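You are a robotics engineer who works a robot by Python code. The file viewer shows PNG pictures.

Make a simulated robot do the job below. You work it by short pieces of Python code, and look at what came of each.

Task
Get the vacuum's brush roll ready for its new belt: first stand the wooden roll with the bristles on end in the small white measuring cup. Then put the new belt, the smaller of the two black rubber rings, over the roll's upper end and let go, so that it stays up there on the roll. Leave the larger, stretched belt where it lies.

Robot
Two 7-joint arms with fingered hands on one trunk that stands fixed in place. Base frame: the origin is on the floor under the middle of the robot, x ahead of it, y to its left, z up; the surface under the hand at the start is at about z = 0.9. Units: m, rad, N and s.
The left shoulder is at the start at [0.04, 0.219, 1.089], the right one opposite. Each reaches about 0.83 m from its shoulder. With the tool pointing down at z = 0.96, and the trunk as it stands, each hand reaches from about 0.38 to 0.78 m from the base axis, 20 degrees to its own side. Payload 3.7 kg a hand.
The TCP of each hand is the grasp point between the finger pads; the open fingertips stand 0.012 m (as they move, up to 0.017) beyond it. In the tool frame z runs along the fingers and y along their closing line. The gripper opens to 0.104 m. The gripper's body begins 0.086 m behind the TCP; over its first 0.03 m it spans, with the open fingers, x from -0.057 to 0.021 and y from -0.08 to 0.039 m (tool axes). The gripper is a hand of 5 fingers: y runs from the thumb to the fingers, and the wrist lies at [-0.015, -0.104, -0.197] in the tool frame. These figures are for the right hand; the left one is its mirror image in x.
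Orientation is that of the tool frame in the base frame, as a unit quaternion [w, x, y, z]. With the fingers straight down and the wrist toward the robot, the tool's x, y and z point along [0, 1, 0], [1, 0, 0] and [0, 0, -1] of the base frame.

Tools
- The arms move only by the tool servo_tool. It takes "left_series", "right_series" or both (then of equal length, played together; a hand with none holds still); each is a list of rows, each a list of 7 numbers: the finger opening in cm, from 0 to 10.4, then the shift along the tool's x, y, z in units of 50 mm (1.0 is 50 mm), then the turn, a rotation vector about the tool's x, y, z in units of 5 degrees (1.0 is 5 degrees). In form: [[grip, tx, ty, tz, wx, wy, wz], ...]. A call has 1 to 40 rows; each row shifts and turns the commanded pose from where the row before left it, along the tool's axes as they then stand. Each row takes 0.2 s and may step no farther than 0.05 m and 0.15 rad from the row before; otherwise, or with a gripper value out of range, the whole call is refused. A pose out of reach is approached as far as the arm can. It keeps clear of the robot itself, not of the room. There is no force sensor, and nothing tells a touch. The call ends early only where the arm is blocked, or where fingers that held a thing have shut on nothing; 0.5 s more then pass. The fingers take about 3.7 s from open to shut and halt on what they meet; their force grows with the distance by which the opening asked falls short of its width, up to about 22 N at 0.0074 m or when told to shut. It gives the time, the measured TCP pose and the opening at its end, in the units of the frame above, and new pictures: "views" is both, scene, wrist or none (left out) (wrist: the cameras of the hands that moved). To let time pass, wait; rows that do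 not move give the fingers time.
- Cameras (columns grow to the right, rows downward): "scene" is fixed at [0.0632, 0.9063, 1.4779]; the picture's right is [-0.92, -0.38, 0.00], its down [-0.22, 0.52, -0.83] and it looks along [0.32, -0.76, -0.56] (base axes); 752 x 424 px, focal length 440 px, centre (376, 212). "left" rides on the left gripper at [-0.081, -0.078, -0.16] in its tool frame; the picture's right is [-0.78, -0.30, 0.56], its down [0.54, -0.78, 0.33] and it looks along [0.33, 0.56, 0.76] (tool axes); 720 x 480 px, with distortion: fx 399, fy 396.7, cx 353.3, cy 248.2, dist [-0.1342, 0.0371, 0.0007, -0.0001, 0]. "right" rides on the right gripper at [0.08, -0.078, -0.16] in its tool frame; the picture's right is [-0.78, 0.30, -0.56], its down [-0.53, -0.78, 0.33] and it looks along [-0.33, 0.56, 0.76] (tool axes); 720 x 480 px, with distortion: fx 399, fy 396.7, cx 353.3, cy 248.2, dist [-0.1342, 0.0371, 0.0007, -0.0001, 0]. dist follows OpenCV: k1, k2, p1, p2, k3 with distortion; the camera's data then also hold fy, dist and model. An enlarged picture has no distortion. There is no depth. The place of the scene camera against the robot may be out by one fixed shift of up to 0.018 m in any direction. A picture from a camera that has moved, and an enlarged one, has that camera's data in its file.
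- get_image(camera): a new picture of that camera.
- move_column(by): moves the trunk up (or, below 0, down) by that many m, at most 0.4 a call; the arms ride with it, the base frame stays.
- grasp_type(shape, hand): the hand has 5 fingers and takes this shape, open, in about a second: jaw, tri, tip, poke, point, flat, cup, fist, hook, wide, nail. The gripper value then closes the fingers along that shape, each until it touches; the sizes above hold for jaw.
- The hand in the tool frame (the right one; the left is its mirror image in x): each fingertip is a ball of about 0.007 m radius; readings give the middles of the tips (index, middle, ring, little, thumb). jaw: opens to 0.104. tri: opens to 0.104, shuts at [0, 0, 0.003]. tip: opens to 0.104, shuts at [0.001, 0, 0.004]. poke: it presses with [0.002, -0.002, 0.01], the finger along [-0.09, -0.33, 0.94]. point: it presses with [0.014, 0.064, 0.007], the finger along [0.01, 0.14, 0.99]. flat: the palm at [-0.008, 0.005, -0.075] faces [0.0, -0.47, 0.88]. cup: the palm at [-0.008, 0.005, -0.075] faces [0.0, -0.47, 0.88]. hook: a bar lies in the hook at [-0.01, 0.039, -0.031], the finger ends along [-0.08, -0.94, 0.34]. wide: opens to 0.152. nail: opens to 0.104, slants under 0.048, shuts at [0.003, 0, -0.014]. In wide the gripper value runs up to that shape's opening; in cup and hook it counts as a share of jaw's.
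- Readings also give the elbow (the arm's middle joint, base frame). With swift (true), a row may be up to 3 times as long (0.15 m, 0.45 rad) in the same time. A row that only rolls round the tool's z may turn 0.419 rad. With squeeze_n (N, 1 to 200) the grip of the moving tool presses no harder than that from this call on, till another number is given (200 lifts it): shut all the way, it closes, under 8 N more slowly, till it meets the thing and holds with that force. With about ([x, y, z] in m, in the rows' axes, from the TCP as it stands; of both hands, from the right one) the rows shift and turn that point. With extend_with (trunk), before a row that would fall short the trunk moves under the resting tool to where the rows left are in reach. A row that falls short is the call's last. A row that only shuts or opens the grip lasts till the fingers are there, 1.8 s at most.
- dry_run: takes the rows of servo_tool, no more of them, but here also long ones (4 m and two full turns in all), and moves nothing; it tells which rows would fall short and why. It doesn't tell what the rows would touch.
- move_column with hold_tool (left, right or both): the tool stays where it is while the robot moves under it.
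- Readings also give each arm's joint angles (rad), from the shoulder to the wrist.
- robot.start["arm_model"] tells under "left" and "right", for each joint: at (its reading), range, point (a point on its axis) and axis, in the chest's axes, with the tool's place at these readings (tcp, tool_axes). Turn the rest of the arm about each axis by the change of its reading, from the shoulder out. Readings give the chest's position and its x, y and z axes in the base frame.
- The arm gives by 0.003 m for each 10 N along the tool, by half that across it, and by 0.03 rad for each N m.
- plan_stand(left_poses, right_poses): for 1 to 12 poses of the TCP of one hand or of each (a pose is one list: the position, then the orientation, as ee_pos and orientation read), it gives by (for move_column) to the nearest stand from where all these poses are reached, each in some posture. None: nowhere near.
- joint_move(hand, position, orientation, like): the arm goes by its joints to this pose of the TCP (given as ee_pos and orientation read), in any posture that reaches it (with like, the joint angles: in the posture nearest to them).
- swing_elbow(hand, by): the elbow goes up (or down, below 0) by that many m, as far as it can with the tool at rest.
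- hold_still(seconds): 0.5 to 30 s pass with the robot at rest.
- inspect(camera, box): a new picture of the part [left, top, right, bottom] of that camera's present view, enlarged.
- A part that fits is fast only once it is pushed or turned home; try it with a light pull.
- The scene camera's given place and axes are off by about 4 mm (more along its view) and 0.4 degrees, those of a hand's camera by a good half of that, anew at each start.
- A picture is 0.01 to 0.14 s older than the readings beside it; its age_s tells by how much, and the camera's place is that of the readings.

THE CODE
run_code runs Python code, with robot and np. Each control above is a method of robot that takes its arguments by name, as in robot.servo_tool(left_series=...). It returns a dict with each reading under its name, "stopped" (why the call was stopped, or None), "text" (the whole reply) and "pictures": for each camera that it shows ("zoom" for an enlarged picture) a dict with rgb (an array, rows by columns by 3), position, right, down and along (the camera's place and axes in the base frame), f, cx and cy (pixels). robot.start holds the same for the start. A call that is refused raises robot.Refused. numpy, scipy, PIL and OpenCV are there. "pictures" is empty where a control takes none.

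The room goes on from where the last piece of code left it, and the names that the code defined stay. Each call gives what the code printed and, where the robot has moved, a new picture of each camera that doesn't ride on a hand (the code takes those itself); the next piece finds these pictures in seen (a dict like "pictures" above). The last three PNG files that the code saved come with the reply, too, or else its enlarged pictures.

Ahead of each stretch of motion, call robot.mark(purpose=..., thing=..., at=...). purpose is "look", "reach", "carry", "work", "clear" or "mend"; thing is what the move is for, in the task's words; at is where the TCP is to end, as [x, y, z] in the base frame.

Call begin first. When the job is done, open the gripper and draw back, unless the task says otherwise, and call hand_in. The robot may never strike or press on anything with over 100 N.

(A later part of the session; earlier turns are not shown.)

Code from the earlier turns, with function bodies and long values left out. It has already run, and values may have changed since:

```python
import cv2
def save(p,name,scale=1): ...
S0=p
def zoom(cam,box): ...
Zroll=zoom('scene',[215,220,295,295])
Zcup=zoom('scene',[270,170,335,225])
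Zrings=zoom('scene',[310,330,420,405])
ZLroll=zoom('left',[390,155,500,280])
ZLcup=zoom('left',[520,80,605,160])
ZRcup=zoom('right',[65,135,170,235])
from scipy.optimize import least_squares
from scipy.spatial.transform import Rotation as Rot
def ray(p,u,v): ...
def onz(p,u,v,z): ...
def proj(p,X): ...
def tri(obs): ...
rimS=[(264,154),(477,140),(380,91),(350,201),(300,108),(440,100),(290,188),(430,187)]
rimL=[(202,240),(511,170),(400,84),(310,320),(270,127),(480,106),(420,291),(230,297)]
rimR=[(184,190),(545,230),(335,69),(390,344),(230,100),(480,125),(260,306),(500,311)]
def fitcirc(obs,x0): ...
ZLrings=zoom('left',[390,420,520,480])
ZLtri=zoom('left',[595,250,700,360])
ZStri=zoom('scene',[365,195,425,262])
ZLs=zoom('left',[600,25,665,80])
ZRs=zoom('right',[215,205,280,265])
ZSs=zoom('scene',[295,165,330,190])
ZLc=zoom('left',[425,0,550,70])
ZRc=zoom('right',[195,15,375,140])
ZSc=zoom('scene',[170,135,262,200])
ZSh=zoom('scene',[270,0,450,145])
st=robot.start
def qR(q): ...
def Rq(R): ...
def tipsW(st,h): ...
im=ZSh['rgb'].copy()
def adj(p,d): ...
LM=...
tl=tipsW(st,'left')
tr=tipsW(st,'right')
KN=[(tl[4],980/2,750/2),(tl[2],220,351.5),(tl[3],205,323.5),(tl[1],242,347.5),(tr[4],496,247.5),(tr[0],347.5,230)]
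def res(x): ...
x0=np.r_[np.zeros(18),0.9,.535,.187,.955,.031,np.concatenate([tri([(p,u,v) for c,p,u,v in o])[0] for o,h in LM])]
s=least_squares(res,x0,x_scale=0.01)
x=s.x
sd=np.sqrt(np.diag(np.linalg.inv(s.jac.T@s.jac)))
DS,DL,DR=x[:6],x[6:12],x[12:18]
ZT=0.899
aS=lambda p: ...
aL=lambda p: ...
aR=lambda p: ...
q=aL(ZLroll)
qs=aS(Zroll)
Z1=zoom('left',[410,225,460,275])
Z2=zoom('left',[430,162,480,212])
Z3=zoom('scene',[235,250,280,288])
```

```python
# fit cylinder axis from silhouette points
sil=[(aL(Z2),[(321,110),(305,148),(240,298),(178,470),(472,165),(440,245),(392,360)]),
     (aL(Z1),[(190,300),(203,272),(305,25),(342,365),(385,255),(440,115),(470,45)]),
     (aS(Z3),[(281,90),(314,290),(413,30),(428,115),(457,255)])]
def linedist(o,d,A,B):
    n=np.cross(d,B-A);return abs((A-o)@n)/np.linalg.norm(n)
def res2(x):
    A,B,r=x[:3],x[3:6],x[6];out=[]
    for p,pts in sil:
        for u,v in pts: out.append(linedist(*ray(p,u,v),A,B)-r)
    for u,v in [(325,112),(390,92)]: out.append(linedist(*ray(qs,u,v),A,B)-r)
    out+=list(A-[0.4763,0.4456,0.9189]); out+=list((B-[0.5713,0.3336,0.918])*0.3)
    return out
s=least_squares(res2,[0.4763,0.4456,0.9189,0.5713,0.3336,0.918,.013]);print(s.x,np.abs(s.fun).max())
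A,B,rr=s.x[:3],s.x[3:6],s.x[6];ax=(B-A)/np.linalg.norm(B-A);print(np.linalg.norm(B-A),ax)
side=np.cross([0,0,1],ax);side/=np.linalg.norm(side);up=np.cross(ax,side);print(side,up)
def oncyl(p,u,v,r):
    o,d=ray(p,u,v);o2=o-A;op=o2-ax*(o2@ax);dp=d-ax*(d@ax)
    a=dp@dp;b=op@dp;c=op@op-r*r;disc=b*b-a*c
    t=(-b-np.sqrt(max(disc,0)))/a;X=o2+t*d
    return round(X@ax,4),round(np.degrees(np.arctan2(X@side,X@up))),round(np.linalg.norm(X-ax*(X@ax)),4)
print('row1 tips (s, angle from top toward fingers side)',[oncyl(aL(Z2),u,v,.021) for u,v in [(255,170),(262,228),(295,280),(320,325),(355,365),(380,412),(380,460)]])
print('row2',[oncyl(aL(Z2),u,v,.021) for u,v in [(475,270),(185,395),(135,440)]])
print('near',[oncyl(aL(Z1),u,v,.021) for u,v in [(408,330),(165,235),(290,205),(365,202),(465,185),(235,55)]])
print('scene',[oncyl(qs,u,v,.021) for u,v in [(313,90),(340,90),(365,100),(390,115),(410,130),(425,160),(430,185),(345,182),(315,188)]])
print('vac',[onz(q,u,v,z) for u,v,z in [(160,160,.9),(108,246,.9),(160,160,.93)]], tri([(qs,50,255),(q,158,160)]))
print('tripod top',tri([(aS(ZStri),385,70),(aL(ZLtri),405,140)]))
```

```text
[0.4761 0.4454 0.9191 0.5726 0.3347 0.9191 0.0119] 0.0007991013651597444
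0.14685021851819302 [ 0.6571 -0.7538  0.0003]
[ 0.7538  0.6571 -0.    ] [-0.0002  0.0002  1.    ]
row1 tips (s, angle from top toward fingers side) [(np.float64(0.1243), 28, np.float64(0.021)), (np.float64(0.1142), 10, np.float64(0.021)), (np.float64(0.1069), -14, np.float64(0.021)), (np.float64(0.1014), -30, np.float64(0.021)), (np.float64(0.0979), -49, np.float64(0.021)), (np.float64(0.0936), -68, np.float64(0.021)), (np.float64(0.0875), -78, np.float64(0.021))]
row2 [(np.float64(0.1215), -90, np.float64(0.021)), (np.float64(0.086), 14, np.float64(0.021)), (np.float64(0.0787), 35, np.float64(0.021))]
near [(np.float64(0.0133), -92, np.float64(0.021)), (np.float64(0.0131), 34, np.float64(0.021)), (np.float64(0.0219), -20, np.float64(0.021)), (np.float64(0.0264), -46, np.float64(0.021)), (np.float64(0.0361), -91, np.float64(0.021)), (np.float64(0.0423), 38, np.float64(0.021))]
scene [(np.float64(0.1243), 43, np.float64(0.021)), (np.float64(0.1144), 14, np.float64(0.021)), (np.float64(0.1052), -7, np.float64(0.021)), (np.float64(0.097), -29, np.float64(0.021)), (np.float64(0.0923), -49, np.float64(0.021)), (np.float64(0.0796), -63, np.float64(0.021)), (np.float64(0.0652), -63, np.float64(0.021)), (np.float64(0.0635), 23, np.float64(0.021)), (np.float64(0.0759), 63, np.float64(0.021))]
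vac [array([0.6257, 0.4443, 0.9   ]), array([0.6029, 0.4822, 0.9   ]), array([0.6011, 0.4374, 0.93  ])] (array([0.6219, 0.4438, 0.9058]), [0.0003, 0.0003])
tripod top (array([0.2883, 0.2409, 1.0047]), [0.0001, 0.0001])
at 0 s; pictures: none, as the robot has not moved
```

```python
from scipy.spatial.transform import Slerp
def Rdown(yaw):
    c,s=np.cos(np.radians(yaw)),np.sin(np.radians(yaw))
    return np.array([[-s,c,0],[c,s,0],[0,0,-1.]]).T
def Rside(yaw):  # tool x down, z horizontal at yaw
    c,s=np.cos(np.radians(yaw)),np.sin(np.radians(yaw))
    z=np.array([c,s,0]);x=np.array([0,0,-1.]);return np.stack([x,np.cross(z,x),z],1)
def pose(st,h='left'): return np.array(st[h+'_ee_pos']),qR(st[h+'_orientation'])
def torows(p0,R0,poses):
    rows=[]
    for p,R,g in poses:
        t=R0.T@(p-p0)/0.05;w=np.degrees(Rot.from_matrix(R0.T@R).as_rotvec())/5
        rows.append([float(g),*map(float,t),*map(float,w)]);p0,R0=p,R
    return rows
def slerp(R0,R1,t): return R0@Rot.from_rotvec(Rot.from_matrix(R0.T@R1).as_rotvec()*t).as_matrix()
def seg(p0,R0,p1,R1,g0,g1,n=None,dl=0.04,da=0.13):
    if n is None: n=int(max(1,np.ceil(np.linalg.norm(p1-p0)/dl),np.ceil(Rot.from_matrix(R0.T@R1).magnitude()/da)))
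    return [(p0+(p1-p0)*i/n,slerp(R0,R1,i/n),g0+(g1-g0)*i/n) for i in range(1,n+1)]
yawg=np.degrees(np.arctan2(side[1],side[0]));print(yawg)
Pg=A+ax*0.108;Rg=Rdown(yawg);print(Pg,Rg)
CUP=np.array([0.5351,0.1859])
p0,R0_=pose(st)
for yaw in (-90,-75,-60,-45,-30,-10):
    path=[(Pg+[0,0,.07],Rg,6),(Pg,Rg,6),(Pg+[0,0,.08],Rg,6),(np.r_[CUP,1.09],Rside(yaw),6),(np.r_[CUP,1.009],Rside(yaw),6)]
    r=robot.dry_run(left_series=torows(p0,R0_,path));print(yaw,np.degrees(Rot.from_matrix(Rg.T@Rside(yaw)).magnitude()),r['text'])
print(r.keys())
```

```text
41.07958046521776
[0.5471 0.364  0.9191] [[-0.6571  0.7538  0.    ]
 [ 0.7538  0.6571  0.    ]
 [ 0.      0.     -1.    ]]
-90 97.0711149395673 left hand would fall short: row 4, 5 (row 4: joint 1, 5 at its end (1 is at the shoulder); short by 0.025 m and 0.227 rad; another posture of the arm reaches the last pose; with extend_with the robot looks for a place from which the rows are in reach)
left fingertips at the last pose, as now bent (base frame): [[0.592, 0.181, 1.015], [0.593, 0.18, 0.998], [0.594, 0.184, 0.981], [0.591, 0.203, 0.966], [0.475, 0.182, 1.01]]
-75 92.91806606614414 every row is in reach
left fingertips at the last pose, as now bent (base frame): [[0.591, 0.196, 1.015], [0.592, 0.196, 0.998], [0.592, 0.2, 0.981], [0.584, 0.217, 0.966], [0.478, 0.167, 1.009]]
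-60 90.53396960991644 left hand would fall short: row 4, 5 (row 4: joint 1, 7 at its end (1 is at the shoulder); short by 0.017 m and 0.14 rad; another posture of the arm reaches the last pose; with extend_with the robot looks for a place from which the rows are in reach)
left fingertips at the last pose, as now bent (base frame): [[0.586, 0.211, 1.015], [0.587, 0.21, 0.998], [0.586, 0.214, 0.981], [0.574, 0.229, 0.966], [0.484, 0.153, 1.009]]
-45 90.06703677530808 left hand would fall short: row 4, 5 (row 4: joint 1, 7 at its end (1 is at the shoulder); short by 0.024 m and 0.192 rad; another posture of the arm reaches the last pose; with extend_with the robot looks for a place from which the rows are in reach)
left fingertips at the last pose, as now bent (base frame): [[0.577, 0.223, 1.015], [0.579, 0.223, 0.998], [0.576, 0.227, 0.981], [0.561, 0.238, 0.967], [0.494, 0.141, 1.009]]
-30 91.54803787480998 left hand would fall short: row 4, 5 (row 4: joint 1, 7 at its end (1 is at the shoulder); short by 0.035 m and 0.279 rad; another posture of the arm reaches the last pose; with extend_with the robot looks for a place from which the rows are in reach)
left fingertips at the last pose, as now bent (base frame): [[0.566, 0.233, 1.015], [0.567, 0.233, 0.998], [0.564, 0.236, 0.981], [0.546, 0.243, 0.967], [0.506, 0.132, 1.009]]
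-10 96.37240802813011 left hand would fall short: row 4, 5 (row 4: joint 1, 7 at its end (1 is at the shoulder); short by 0.05 m and 0.419 rad; another posture of the arm reaches the last pose; with extend_with the robot looks for a place from which the rows are in reach)
left fingertips at the last pose, as now bent (base frame): [[0.547, 0.241, 1.016], [0.548, 0.242, 0.999], [0.544, 0.243, 0.982], [0.525, 0.244, 0.967], [0.526, 0.126, 1.009]]
dict_keys(['stopped', 'text', 'left hand would fall short', 'left fingertips at the last pose, as now bent (base frame)', 'pictures'])
at 0 s; pictures: scene
```

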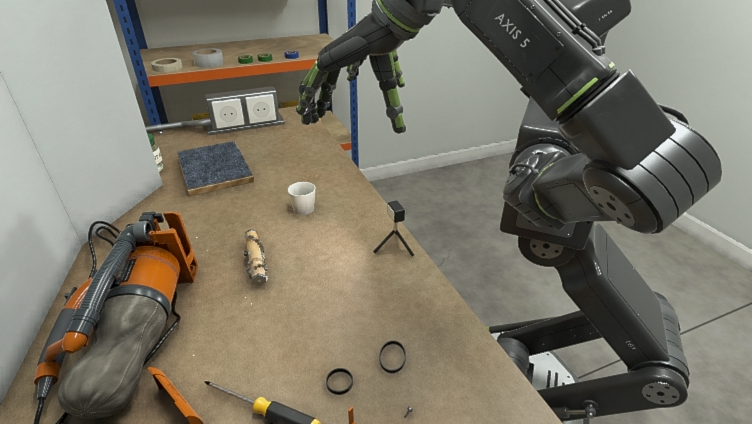

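```python
AM=robot.start['arm_model']['left']
lo,hi=np.array(AM['range']).T
def fk(q,chest=None,full=False):
    if chest is None: chest=CH
    R=np.eye(3);t=np.zeros(3);pts=[];axs=[]
    for i in range(7):
        a=np.array(AM['axis'][i]);a/=np.linalg.norm(a);p=np.array(AM['point'][i])
        pts.append(R@p+t+chest);axs.append(R@a)
        Ri=cv2.Rodrigues(a*(q[i]-AM['at'][i]))[0]
        t=t+R@(p-Ri@p);R=R@Ri
    P=R@np.array(AM['tcp'])+t+chest;Rt=R@np.array(AM['tool_axes']).T
    return (P,Rt,np.array(pts),np.array(axs)) if full else (P,Rt)
CH=np.array(st['chest position'])
q0=np.array(st['left_joint angles']);print(fk(q0,full=True))
def ik(P,R,q,chest=None,it=60,cen=0.0):
    q=q.copy()
    for _ in range(it):
        p,Rt,pts,axs=fk(q,chest,True)
        e=np.r_[P-p,0.3*cv2.Rodrigues(R@Rt.T)[0].ravel()]
        J=np.r_[np.cross(axs,p-pts).T,0.3*axs.T]
        Ji=J.T@np.linalg.inv(J@J.T+1e-5*np.eye(6))
        dq=Ji@e
        if cen: 
            u=(q-(lo+hi)/2)/((hi-lo)/2);dq+=(np.eye(7)-Ji@J)@(-cen*u**3)
        dq*=min(1,0.3/np.abs(dq).max());q=np.clip(q+dq,lo,hi)
        if np.abs(dq).max()<1e-4:break
    return q,np.linalg.norm(e)
def track(q,poses,chest=None,cen=0.1,show=True):
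    for p,R,g in poses:
        q,e=ik(p,R,q,chest,it=15,cen=cen)
    if show: pts=fk(q,chest,True)[2];print(np.round(q,2),round(e,4),'elbow',pts[3],'wrist',pts[5])
    return q
qg=track(q0,seg(p0,R0_,Pg+[0,0,.07],Rg,6,6)+seg(Pg+[0,0,.07],Rg,Pg,Rg,6,6))
for yaw in (-90,-75,-60,-45,-30):
    print(yaw)
    q1=track(qg,seg(Pg,Rg,Pg+[0,0,.08],Rg,6,6)+seg(Pg+[0,0,.08],Rg,np.r_[CUP,1.09],Rside(yaw),6,6))
    q1=track(q1,seg(np.r_[CUP,1.09],Rside(yaw),np.r_[CUP,1.009],Rside(yaw),6,6))
rng=np.random.default_rng(0)
for nm,P,R in [('grasp',Pg,Rg),('place',np.r_[CUP,1.009],Rside(-70)),('ring',np.array([.254,.568,.911]),Rdown(60))]:
    print(nm);sol=[]
    for i in range(40):
        q,e=ik(P,R,rng.uniform(lo,hi),it=100,cen=0.1)
        if e<2e-3 and not any(np.abs(q-s_).max()<0.3 for s_ in sol): sol.append(q);print(np.round(q,2),fk(q,full=True)[2][3])
```

```text
(array([0.2904, 0.4061, 1.2482]), array([[-0.0011,  1.    ,  0.0008],
       [ 1.    ,  0.0011,  0.001 ],
       [ 0.001 ,  0.0008, -1.    ]]), array([[ 0.0404,  0.15  ,  1.09  ],
       [ 0.0404,  0.2186,  1.0901],
       [ 0.0106,  0.294 ,  1.1398],
       [-0.0438,  0.4677,  1.2686],
       [ 0.0267,  0.4631,  1.3333],
       [ 0.1858,  0.4208,  1.4454],
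       [ 0.219 ,  0.4208,  1.4014]]), array([[ 0.    , -1.    , -0.0017],
       [ 0.857 , -0.0009,  0.5152],
       [ 0.3135, -0.7926, -0.5229],
       [ 0.5619,  0.5988, -0.5708],
       [-0.7987,  0.213 , -0.5628],
       [-0.1692, -0.977 , -0.1296],
       [-0.6025, -0.0015,  0.7982]]))
[-0.83  2.35  0.58  1.72  1.32 -1.05  1.63] 0.0 elbow [0.2225 0.4362 1.2333] wrist [0.4585 0.3068 1.1163]
-90
[-1.15  1.82  1.51  1.88  2.86 -0.3  -0.16] 0.2712 elbow [0.131  0.5207 1.1298] wrist [0.3738 0.3823 1.2194]
[-1.02  2.21  0.42  1.69  1.22  0.82  2.06] 0.0 elbow [0.2179 0.4673 1.1777] wrist [0.4307 0.3831 0.994 ]
-75
[-0.72  2.07  0.44  1.99  1.75  0.45  1.61] 0.0 elbow [0.159  0.4928 1.1986] wrist [0.3832 0.3494 1.075 ]
[-0.95  2.15  0.4   1.94  1.75  0.69  1.53] 0.0 elbow [0.197  0.4804 1.1792] wrist [0.3832 0.3494 0.994 ]
-60
[-1.15  1.85  1.23  2.21 -0.2  -0.55  3.  ] 0.1543 elbow [0.1396 0.5182 1.1277] wrist [0.3374 0.3014 1.1252]
[-1.15  1.89  1.05  2.21 -0.57 -0.72  3.  ] 0.2574 elbow [0.1512 0.5139 1.1292] wrist [0.3418 0.2964 1.0791]
-45
[-1.15  1.98  1.18  2.32 -0.1  -1.03  3.  ] 0.1228 elbow [0.1735 0.5026 1.1416] wrist [0.3181 0.2491 1.1102]
[-1.15  2.04  1.01  2.32 -0.38 -1.19  3.  ] 0.2135 elbow [0.1899 0.4935 1.1457] wrist [0.3211 0.242  1.0702]
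-30
[-1.15  2.18  1.24  2.37 -0.   -1.53  3.  ] 0.1297 elbow [0.2226 0.4682 1.1646] wrist [0.3047 0.1896 1.122 ]
[-1.15  2.25  1.09  2.37 -0.23 -1.7   3.  ] 0.2201 elbow [0.2386 0.4543 1.1688] wrist [0.305  0.1803 1.0873]
grasp
[ 1.67  1.02 -1.63  1.72 -2.15  1.5  -1.71] [0.2213 0.4793 1.1083]
[-0.72  2.53  0.32  1.72 -1.68  0.85 -1.46] [0.2284 0.3961 1.275 ]
[ 0.83  0.02  0.27  1.72  2.66  1.88 -2.98] [0.2873 0.2309 0.8904]
[-0.84  2.35  0.58  1.72  1.32 -1.05  1.63] [0.2225 0.4365 1.2329]
[ 0.79  0.32 -0.01  1.72 -0.1  -1.98  0.5 ] [0.2687 0.3182 0.8927]
[ 1.48  1.02 -1.36  1.72  0.91 -1.59  1.37] [0.2235 0.4781 1.0775]
[ 0.84 -0.02  0.31  1.72 -0.53 -1.86  0.12] [0.2899 0.2175 0.8932]
[ 1.21  0.95 -0.99  1.72  0.76 -1.71  1.25] [0.2285 0.4679 1.0311]
place
[ 0.29  0.84 -0.21  2.01 -1.98  0.41 -1.75] [0.1211 0.4526 0.8907]
[ 1.16  1.27 -1.43  2.01  2.14  0.24  0.81] [0.1446 0.516  1.0487]
[ 0.36  0.98 -0.38  2.01  1.04 -0.26  1.62] [0.1223 0.479  0.9274]
[-0.94  2.15  0.38  2.01  1.96  0.73  1.33] [0.1967 0.4794 1.1826]
[ 2.09 -0.19  2.56  2.01 -0.61 -1.8  -1.  ] [0.3212 0.1682 1.2302]
[ 1.25  1.27 -1.53  2.01 -1.05 -0.26 -2.28] [0.1467 0.5162 1.056 ]
[ 0.26  0.51  0.05  2.01  1.18 -0.74  1.13] [0.1306 0.374  0.8279]
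[-0.9   2.21  0.31  2.01 -1.17 -0.79 -1.77] [0.2042 0.4694 1.1962]
[ 0.59  1.16 -0.72  2.01  0.19 -0.12  2.61] [0.1297 0.5043 0.9832]
ring
[ 0.66  2.27 -1.07  2.23 -2.03  0.87 -1.62] [-0.0696  0.4723  1.2468]
[-0.54  0.91  1.1   2.23  0.73 -1.86  0.82] [-0.0446  0.4799  0.9304]
[1.95 0.04 1.72 2.23 2.04 1.04 1.68] [0.3349 0.2499 1.2055]
[ 0.99  2.18 -1.2   2.23  1.09 -1.08  1.39] [-0.0938  0.4898  1.1874]
[-0.81  0.98  1.22  2.23 -2.3   1.73 -2.18] [-0.0723  0.4924  0.9745]
[ 1.71  0.02  1.58  2.23 -1.05 -1.27 -1.32] [0.354 0.244 1.135]
at 0 s; pictures: none, as the robot has not moved
```

```python
robot.mark(purpose='reach',thing='wooden brush roll',at=[float(v) for v in Pg])
st=robot.grasp_type(shape='tri',hand='left');print(st['text'])
save(zoom('scene',[270,0,450,145]),'a.png')
```

```text
t: 0.9
left_ee_pos: [0.2906, 0.4099, 1.2457]
left_orientation: [0.003, 0.707, 0.708, -0.001]
left_gripper_width: 0.1018
left_shape: tri
left_fingertips: [[-0.0087, 0.0583, 0.0034], [0.0097, 0.0598, 0.004], [0.0247, -0.0075, -0.0526], [0.0364, -0.0085, -0.0555], [0.0005, -0.0594, 0.0027]]
left_joint angles: [0.541, 2.224, 0.188, 1.696, 2.222, -1.539, 0.215]
left_elbow: [-0.0417, 0.4688, 1.2661]
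right_ee_pos: [0.425, 0.0152, 1.1682]
right_orientation: [0.0, 0.707, 0.707, -0.001]
right_gripper_width: 0.1038
right_shape: jaw
right_fingertips: [[0.0062, 0.0575, 0.003], [-0.0106, 0.0586, 0.004], [-0.0282, 0.0596, -0.0007], [-0.0429, 0.0569, -0.0192], [0.0004, -0.0592, 0.003]]
right_joint angles: [2.302, 0.267, -1.511, 1.623, -1.484, 1.649, -1.778]
right_elbow: [0.2697, -0.2824, 1.2991]
trunk travel left (down, up): [-0.327, 0.145]
chest position: [0.0006, 0.0013, 1.0891]
chest axes: [[1.0, 0.0, -0.0002], [0.0, 1.0, -0.0017], [0.0002, 0.0017, 1.0]]
at 1 s; pictures: scene, a.png
```

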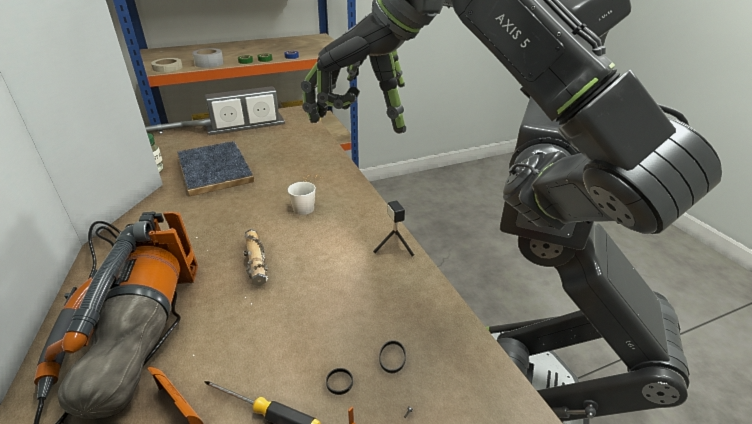

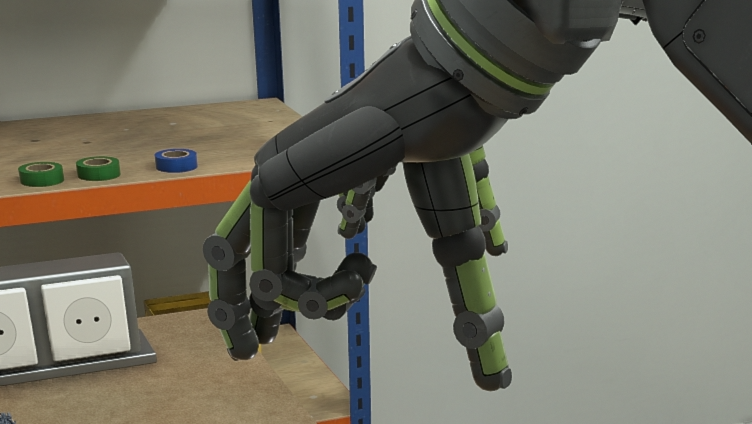

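```python
def ease(n):
    t=np.arange(1,n+1)/n; return 0.5*t+0.5*(3*t*t-2*t**3)
def bez(P,t):
    P=[np.array(p,float) for p in P]
    while len(P)>1: P=[a+(b-a)*t for a,b in zip(P[:-1],P[1:])]
    return P[0]
def check(rows):
    r=np.array(rows);print('n',len(r),'max step',np.linalg.norm(r[:,1:4],axis=1).max()*.05,np.radians(np.linalg.norm(r[:,4:],axis=1).max()*5))
def go(path,start=None,**kw):
    global st,cmd
    p0,R0=start if start is not None else pose(st)
    rows=torows(p0,R0,path);check(rows)
    st=robot.servo_tool(left_series=rows,**kw);cmd=path[-1][:2]
    p,R=pose(st)
    print('stopped',st['stopped'],'| pos',p,'err',p-path[-1][0],'rot err deg',np.degrees(Rot.from_matrix(R@path[-1][1].T).as_rotvec()))
    print('grip',st['left_gripper_width'],st['left_fingertips'],'\nq',st['left_joint angles'],'elbow',st['left_elbow'],'chest',st['chest position'],'t',st['t'])
    return st
SG=0.111
Pg=A+ax*SG
p0,R0_=pose(st);P1=Pg+[0,0,.06]
path=[(bez([p0,[P1[0]-.02,P1[1],1.16],P1],t),slerp(R0_,Rg,min(1,t*1.1)),10.2+(6-10.2)*min(1,t*1.2)) for t in ease(14)]
rows=torows(p0,R0_,path);check(rows);r=robot.dry_run(left_series=rows);print(r['text'])
if 'every row' in r['text']:
    robot.mark(purpose='reach',thing='wooden brush roll',at=[float(v) for v in Pg])
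    go(path,views='wrist');L1=st['pictures']['left'];save(L1,'a.png',1.5)
```

```text
n 14 max step 0.034969547211685666 0.06999402729681486
every row is in reach
left fingertips at the last pose, as now bent (base frame): [[0.598, 0.393, 0.977], [0.587, 0.407, 0.976], [0.527, 0.375, 1.033], [0.517, 0.383, 1.035], [0.504, 0.323, 0.978]]
n 14 max step 0.034969547211685666 0.06999402729681486
stopped None | pos [0.548  0.3619 0.9798] err [-0.0011  0.0001  0.0007] rot err deg [ 0.3036  0.1137 -0.0054]
grip 0.0606 [[-0.0078, 0.0368, 0.0037], [0.0091, 0.0363, 0.0048], [0.025, -0.0068, -0.0554], [0.0364, -0.008, -0.0611], [-0.0004, -0.0378, 0.0028]] 
q [-0.721, 2.363, 0.62, 1.691, 1.44, -1.152, 1.508] elbow [0.2071, 0.4313, 1.2564] chest [0.0021, 0.0024, 1.0893] t 4.8
at 5 s; pictures: scene, a.png
```

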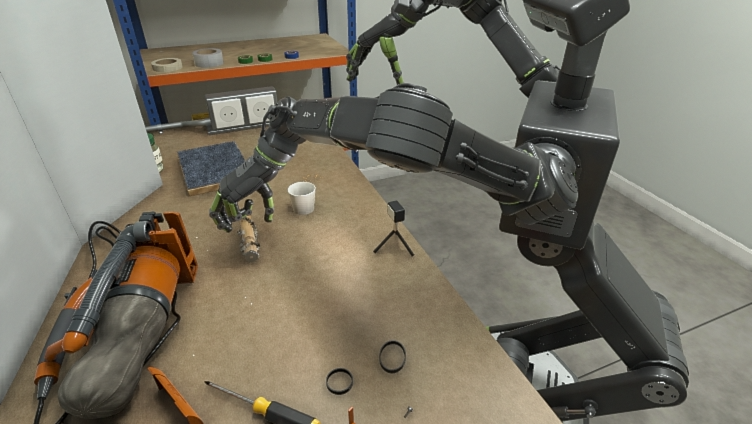

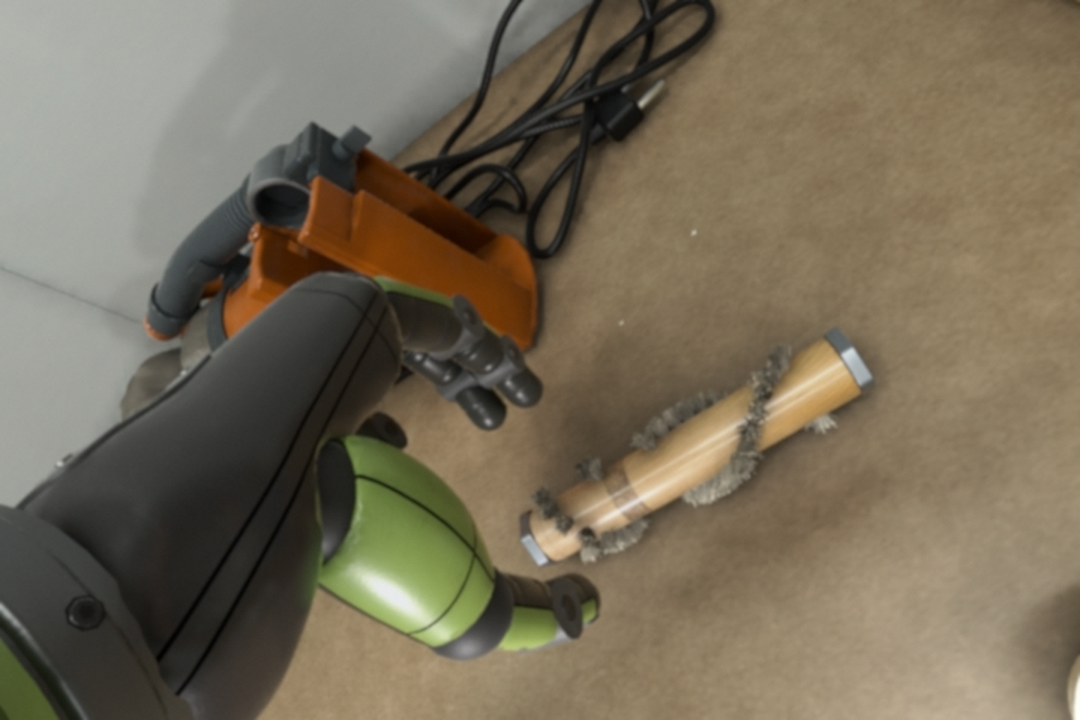

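```python
Rl0=qR(robot.start['left_orientation'])
DLt=np.r_[Rl0.T@DL[:3],Rl0.T@DL[3:]]
def aLn(p,st_=None):
    R=pose(st_ or st)[1];return adj(p,np.r_[R@DLt[:3],R@DLt[3:]])
def circle(C,n,r,k=48):
    n=np.array(n,float);a=np.cross(n,[0.3,0.5,0.81]);a/=np.linalg.norm(a);b=np.cross(n,a)
    t=np.linspace(0,2*np.pi,k+1);return C+r*(np.outer(np.cos(t),a)+np.outer(np.sin(t),b))
def draw(p,curves,scale=2,col=(255,0,0)):
    im=cv2.resize(p['rgb'],None,fx=scale,fy=scale,interpolation=cv2.INTER_CUBIC)
    for c in curves: cv2.polylines(im,[np.round(proj(p,c)*scale*16).astype(np.int32)],False,col,1,cv2.LINE_AA,4)
    return im
st1=st
Z4=zoom('left',[330,190,610,390]);Z5=zoom('left',[390,140,490,230])
cv=[circle(A,ax,.0125),circle(B,ax,.0125),circle(Pg,ax,.0125),circle(A+ax*.05,ax,.0125),np.array([A,B])]
save(draw(aLn(Z4),cv),'a.png');save(draw(aLn(Z5),[circle(np.array([0.6401,0.3953,0.8997]),[0,0,1],.002)]),'b.png')
Z6=zoom('scene',[190,170,320,275]);save(draw(aS(Z6),cv+[circle(t,Z6['along'],.007) for t in tipsW(st,'left')]),'c.png')
```

```text
at 5 s; pictures: a.png, b.png, c.png
```

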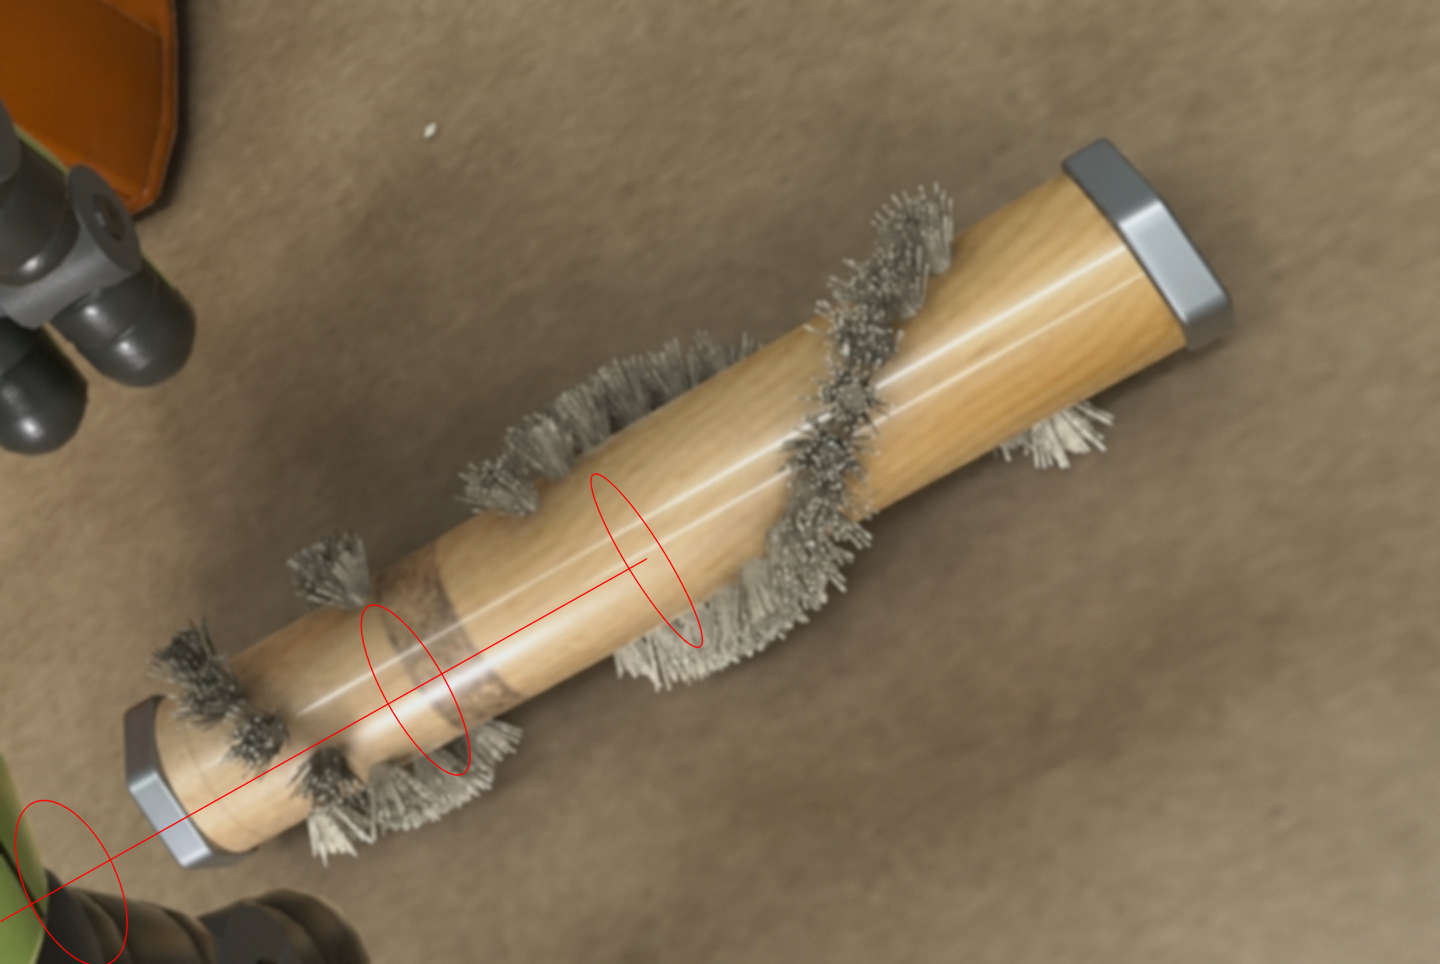

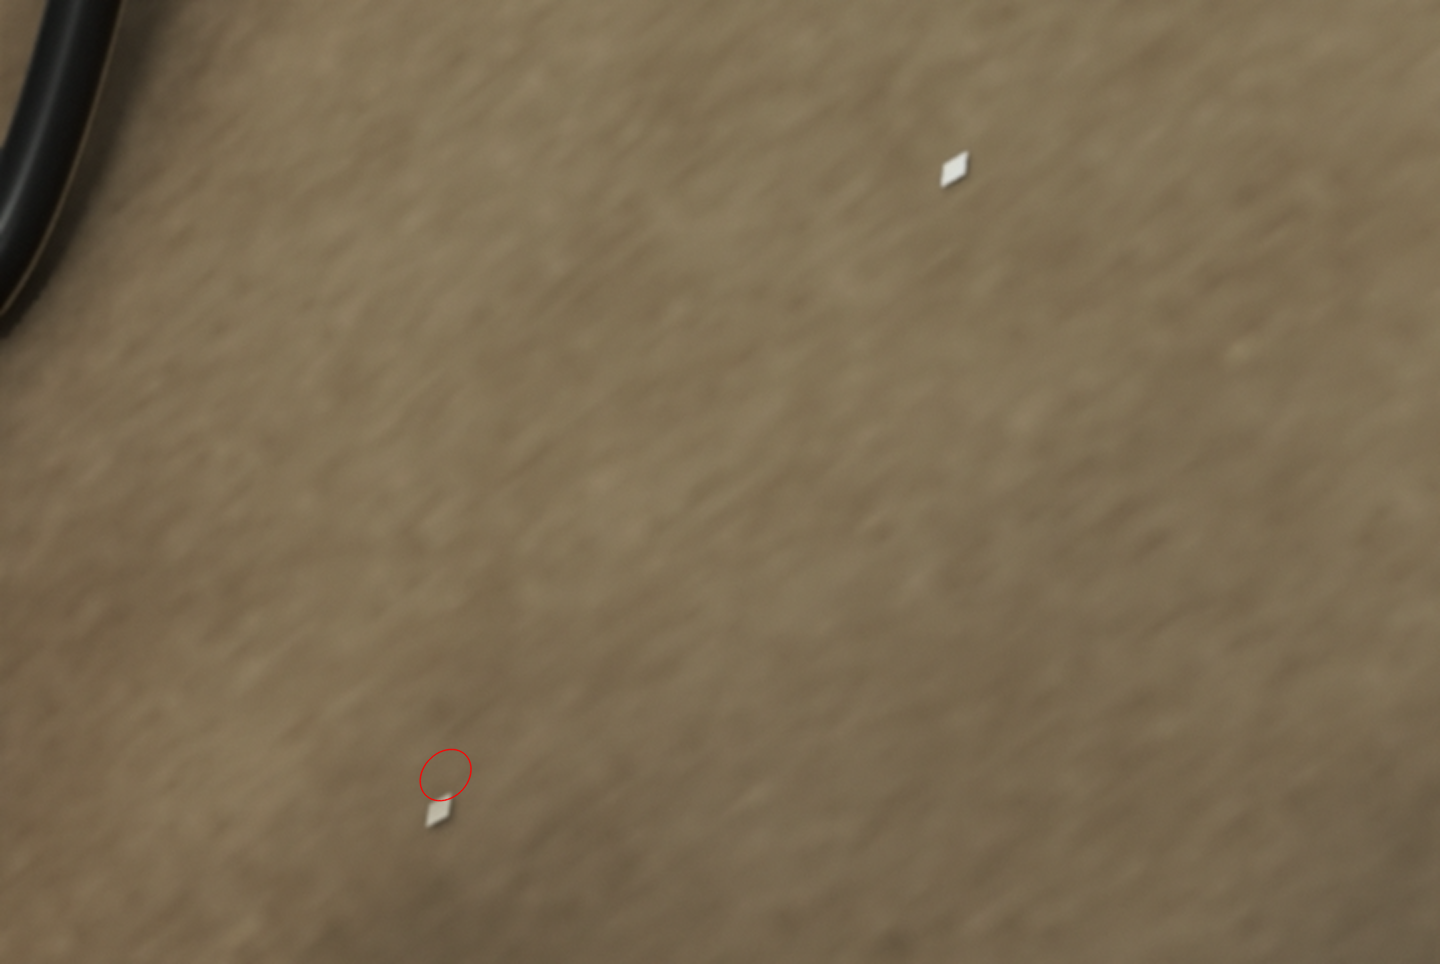

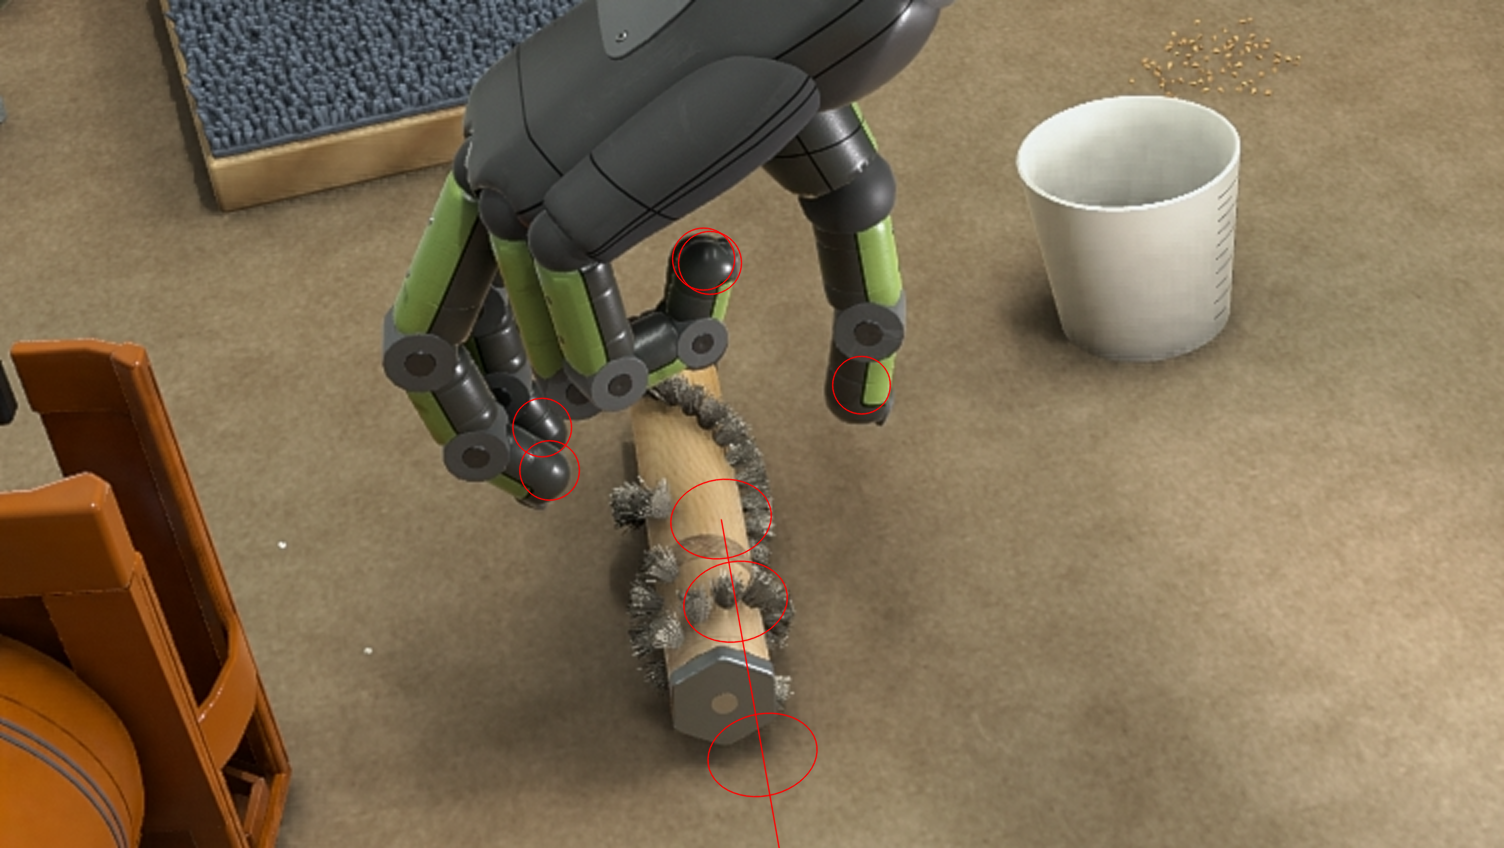

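```python
S1=robot.get_image(camera='scene')['pictures']['scene']
R1=robot.get_image(camera='right')['pictures']['right']
d=np.abs(S1['rgb'].astype(int)-S0['rgb'].astype(int)).max(2)
save(np.clip(d*3,0,255).astype(np.uint8),'a.png',2)
save(R1,'b.png',1.5)
Z7=zoom('scene',[215,195,295,270]);save(Z7,'c.png',2)
```

```text
at 5 s; pictures: a.png, b.png, c.png
```

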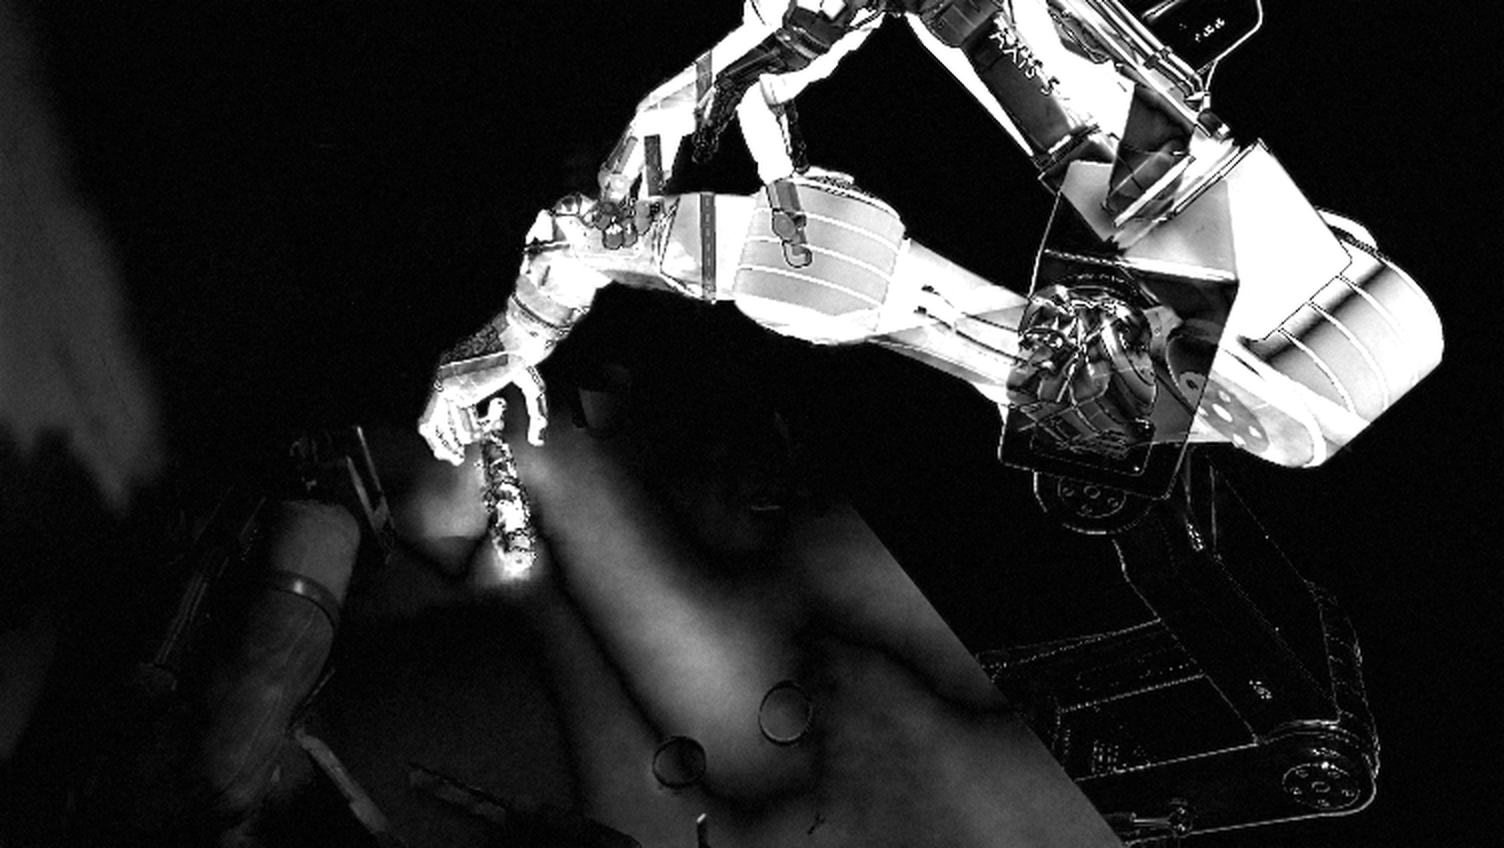

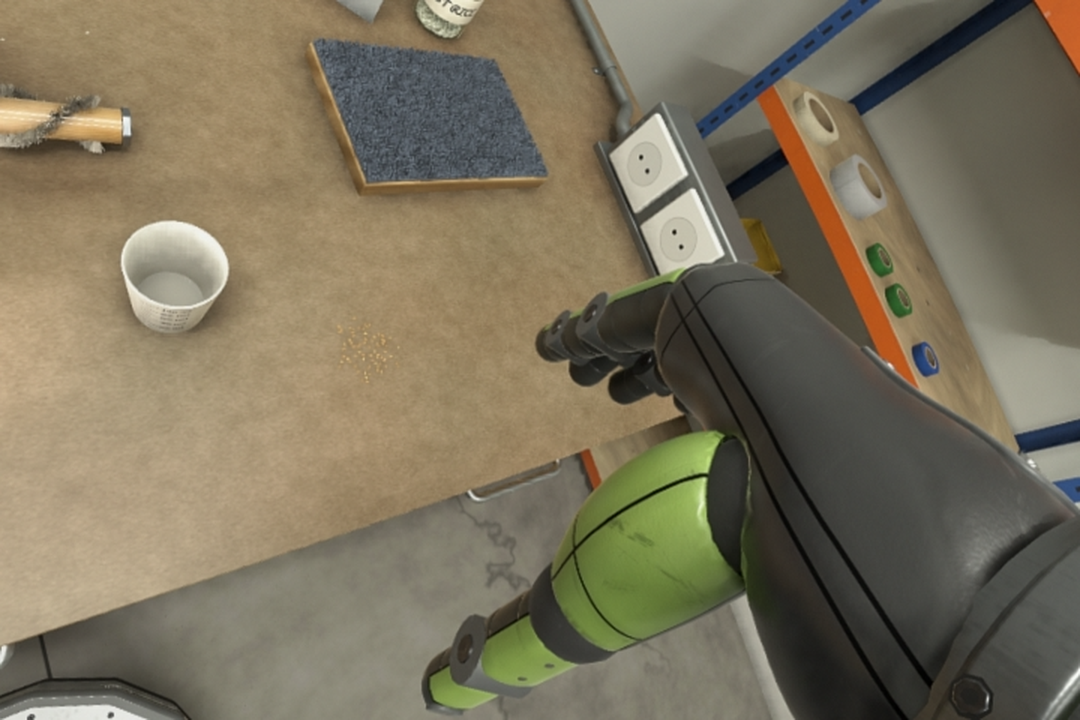

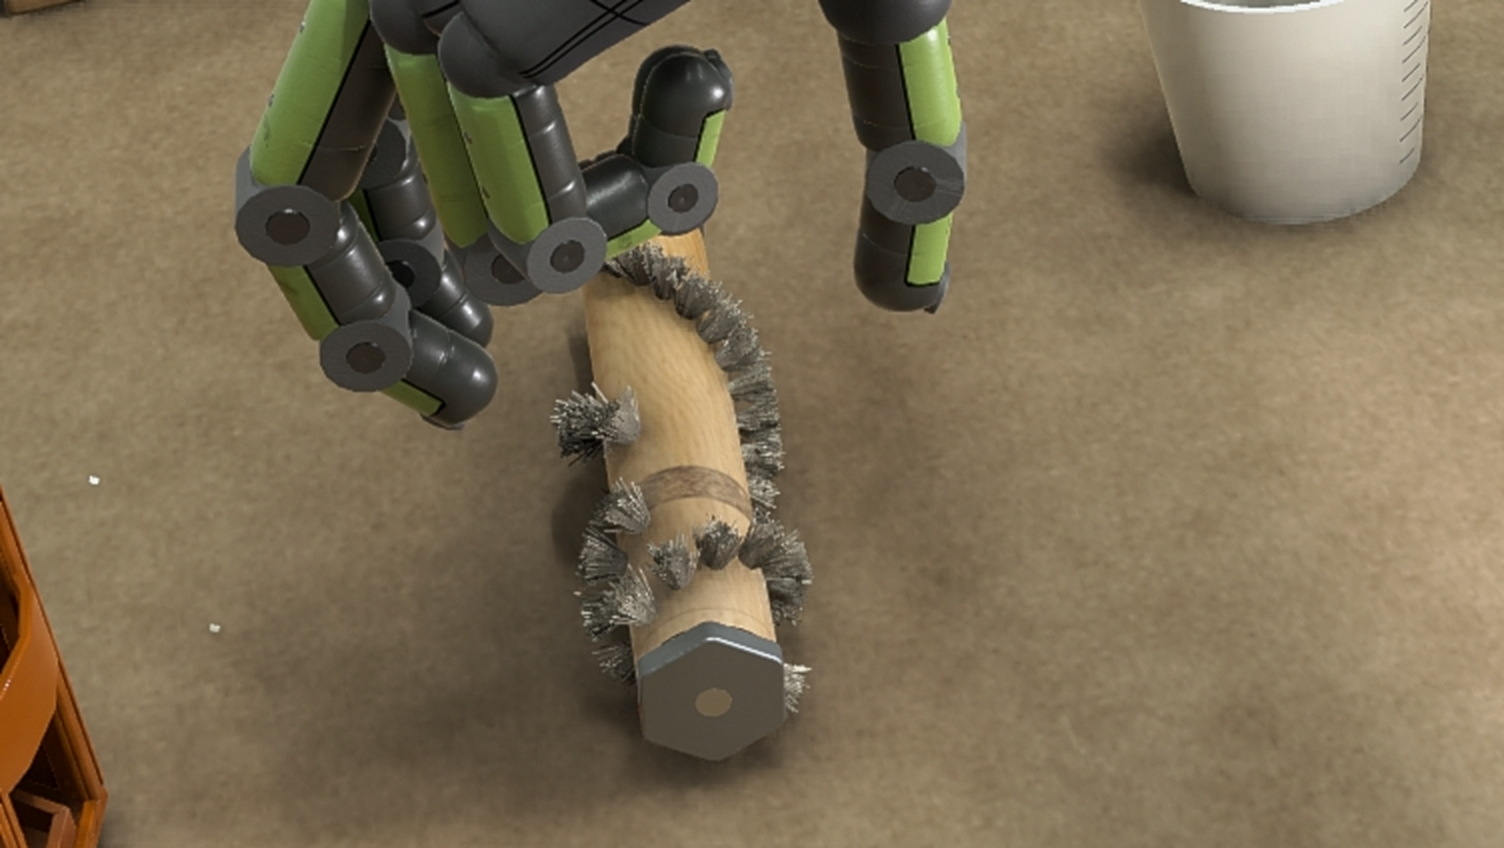

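```python
Z8=zoom('right',[0,40,110,120]);save(Z8,'a.png',2)
Z9=zoom('left',[330,190,610,390]);print('changed since',np.abs(Z9['rgb'].astype(int)-Z4['rgb']).mean())
qL=aLn(Z4);qS=aS(Z7)
sil=[(qL,[(u/2,v/2) for u,v in [(1055,177),(975,223),(790,333),(450,533),(260,645),(1180,350),(950,475),(570,675),(285,829)]]),
     (qS,[(u/2,v/2) for u,v in [(586,320),(592,370),(608,480),(704,245),(773,625)]])]
def res2(x):
    A_,B_,r=x[:3],x[3:6],x[6];out=[]
    for p,pts in sil:
        for u,v in pts: out.append(linedist(*ray(p,u,v),A_,B_)-r)
    o,d=ray(qS,714/2,702/2);out+=list(np.cross(A_-o,d))
    out+=[np.linalg.norm(B_-A_)-0.147,(A_[2]-0.919)*.3,(B_[2]-A_[2])]
    return out
s=least_squares(res2,np.r_[A+ax*.07,B+ax*.07,.012]);print(s.x,np.abs(s.fun).max())
A2,B2=s.x[:3],s.x[3:6];ax2=(B2-A2)/np.linalg.norm(B2-A2);print(ax2,A2-A)
cv=[circle(A2,ax2,.0125),circle(B2,ax2,.0125),circle(A2+ax2*SG,ax2,.0125),np.array([A2,B2])]
save(draw(qL,cv),'b.png');save(draw(aR(Z8),cv),'a.png')
print('specks',tri([(aLn(Z5),439/2,810/2),(aS(Z7),215/2,628/2)]),tri([(aLn(Z5),954/2,169/2),(aS(Z7),94/2,480/2)]))
```

```text
changed since 5.292290994313816
[0.5332 0.3899 0.913  0.6294 0.2788 0.9127 0.0122] 0.001785902344207657
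[ 0.6548 -0.7558 -0.002 ] [ 0.0571 -0.0555 -0.006 ]
specks (array([0.6383, 0.3954, 0.9001]), [0.001, 0.001]) (array([0.6887, 0.3689, 0.8998]), [0.001, 0.001])
at 5 s; pictures: b.png, a.png
```

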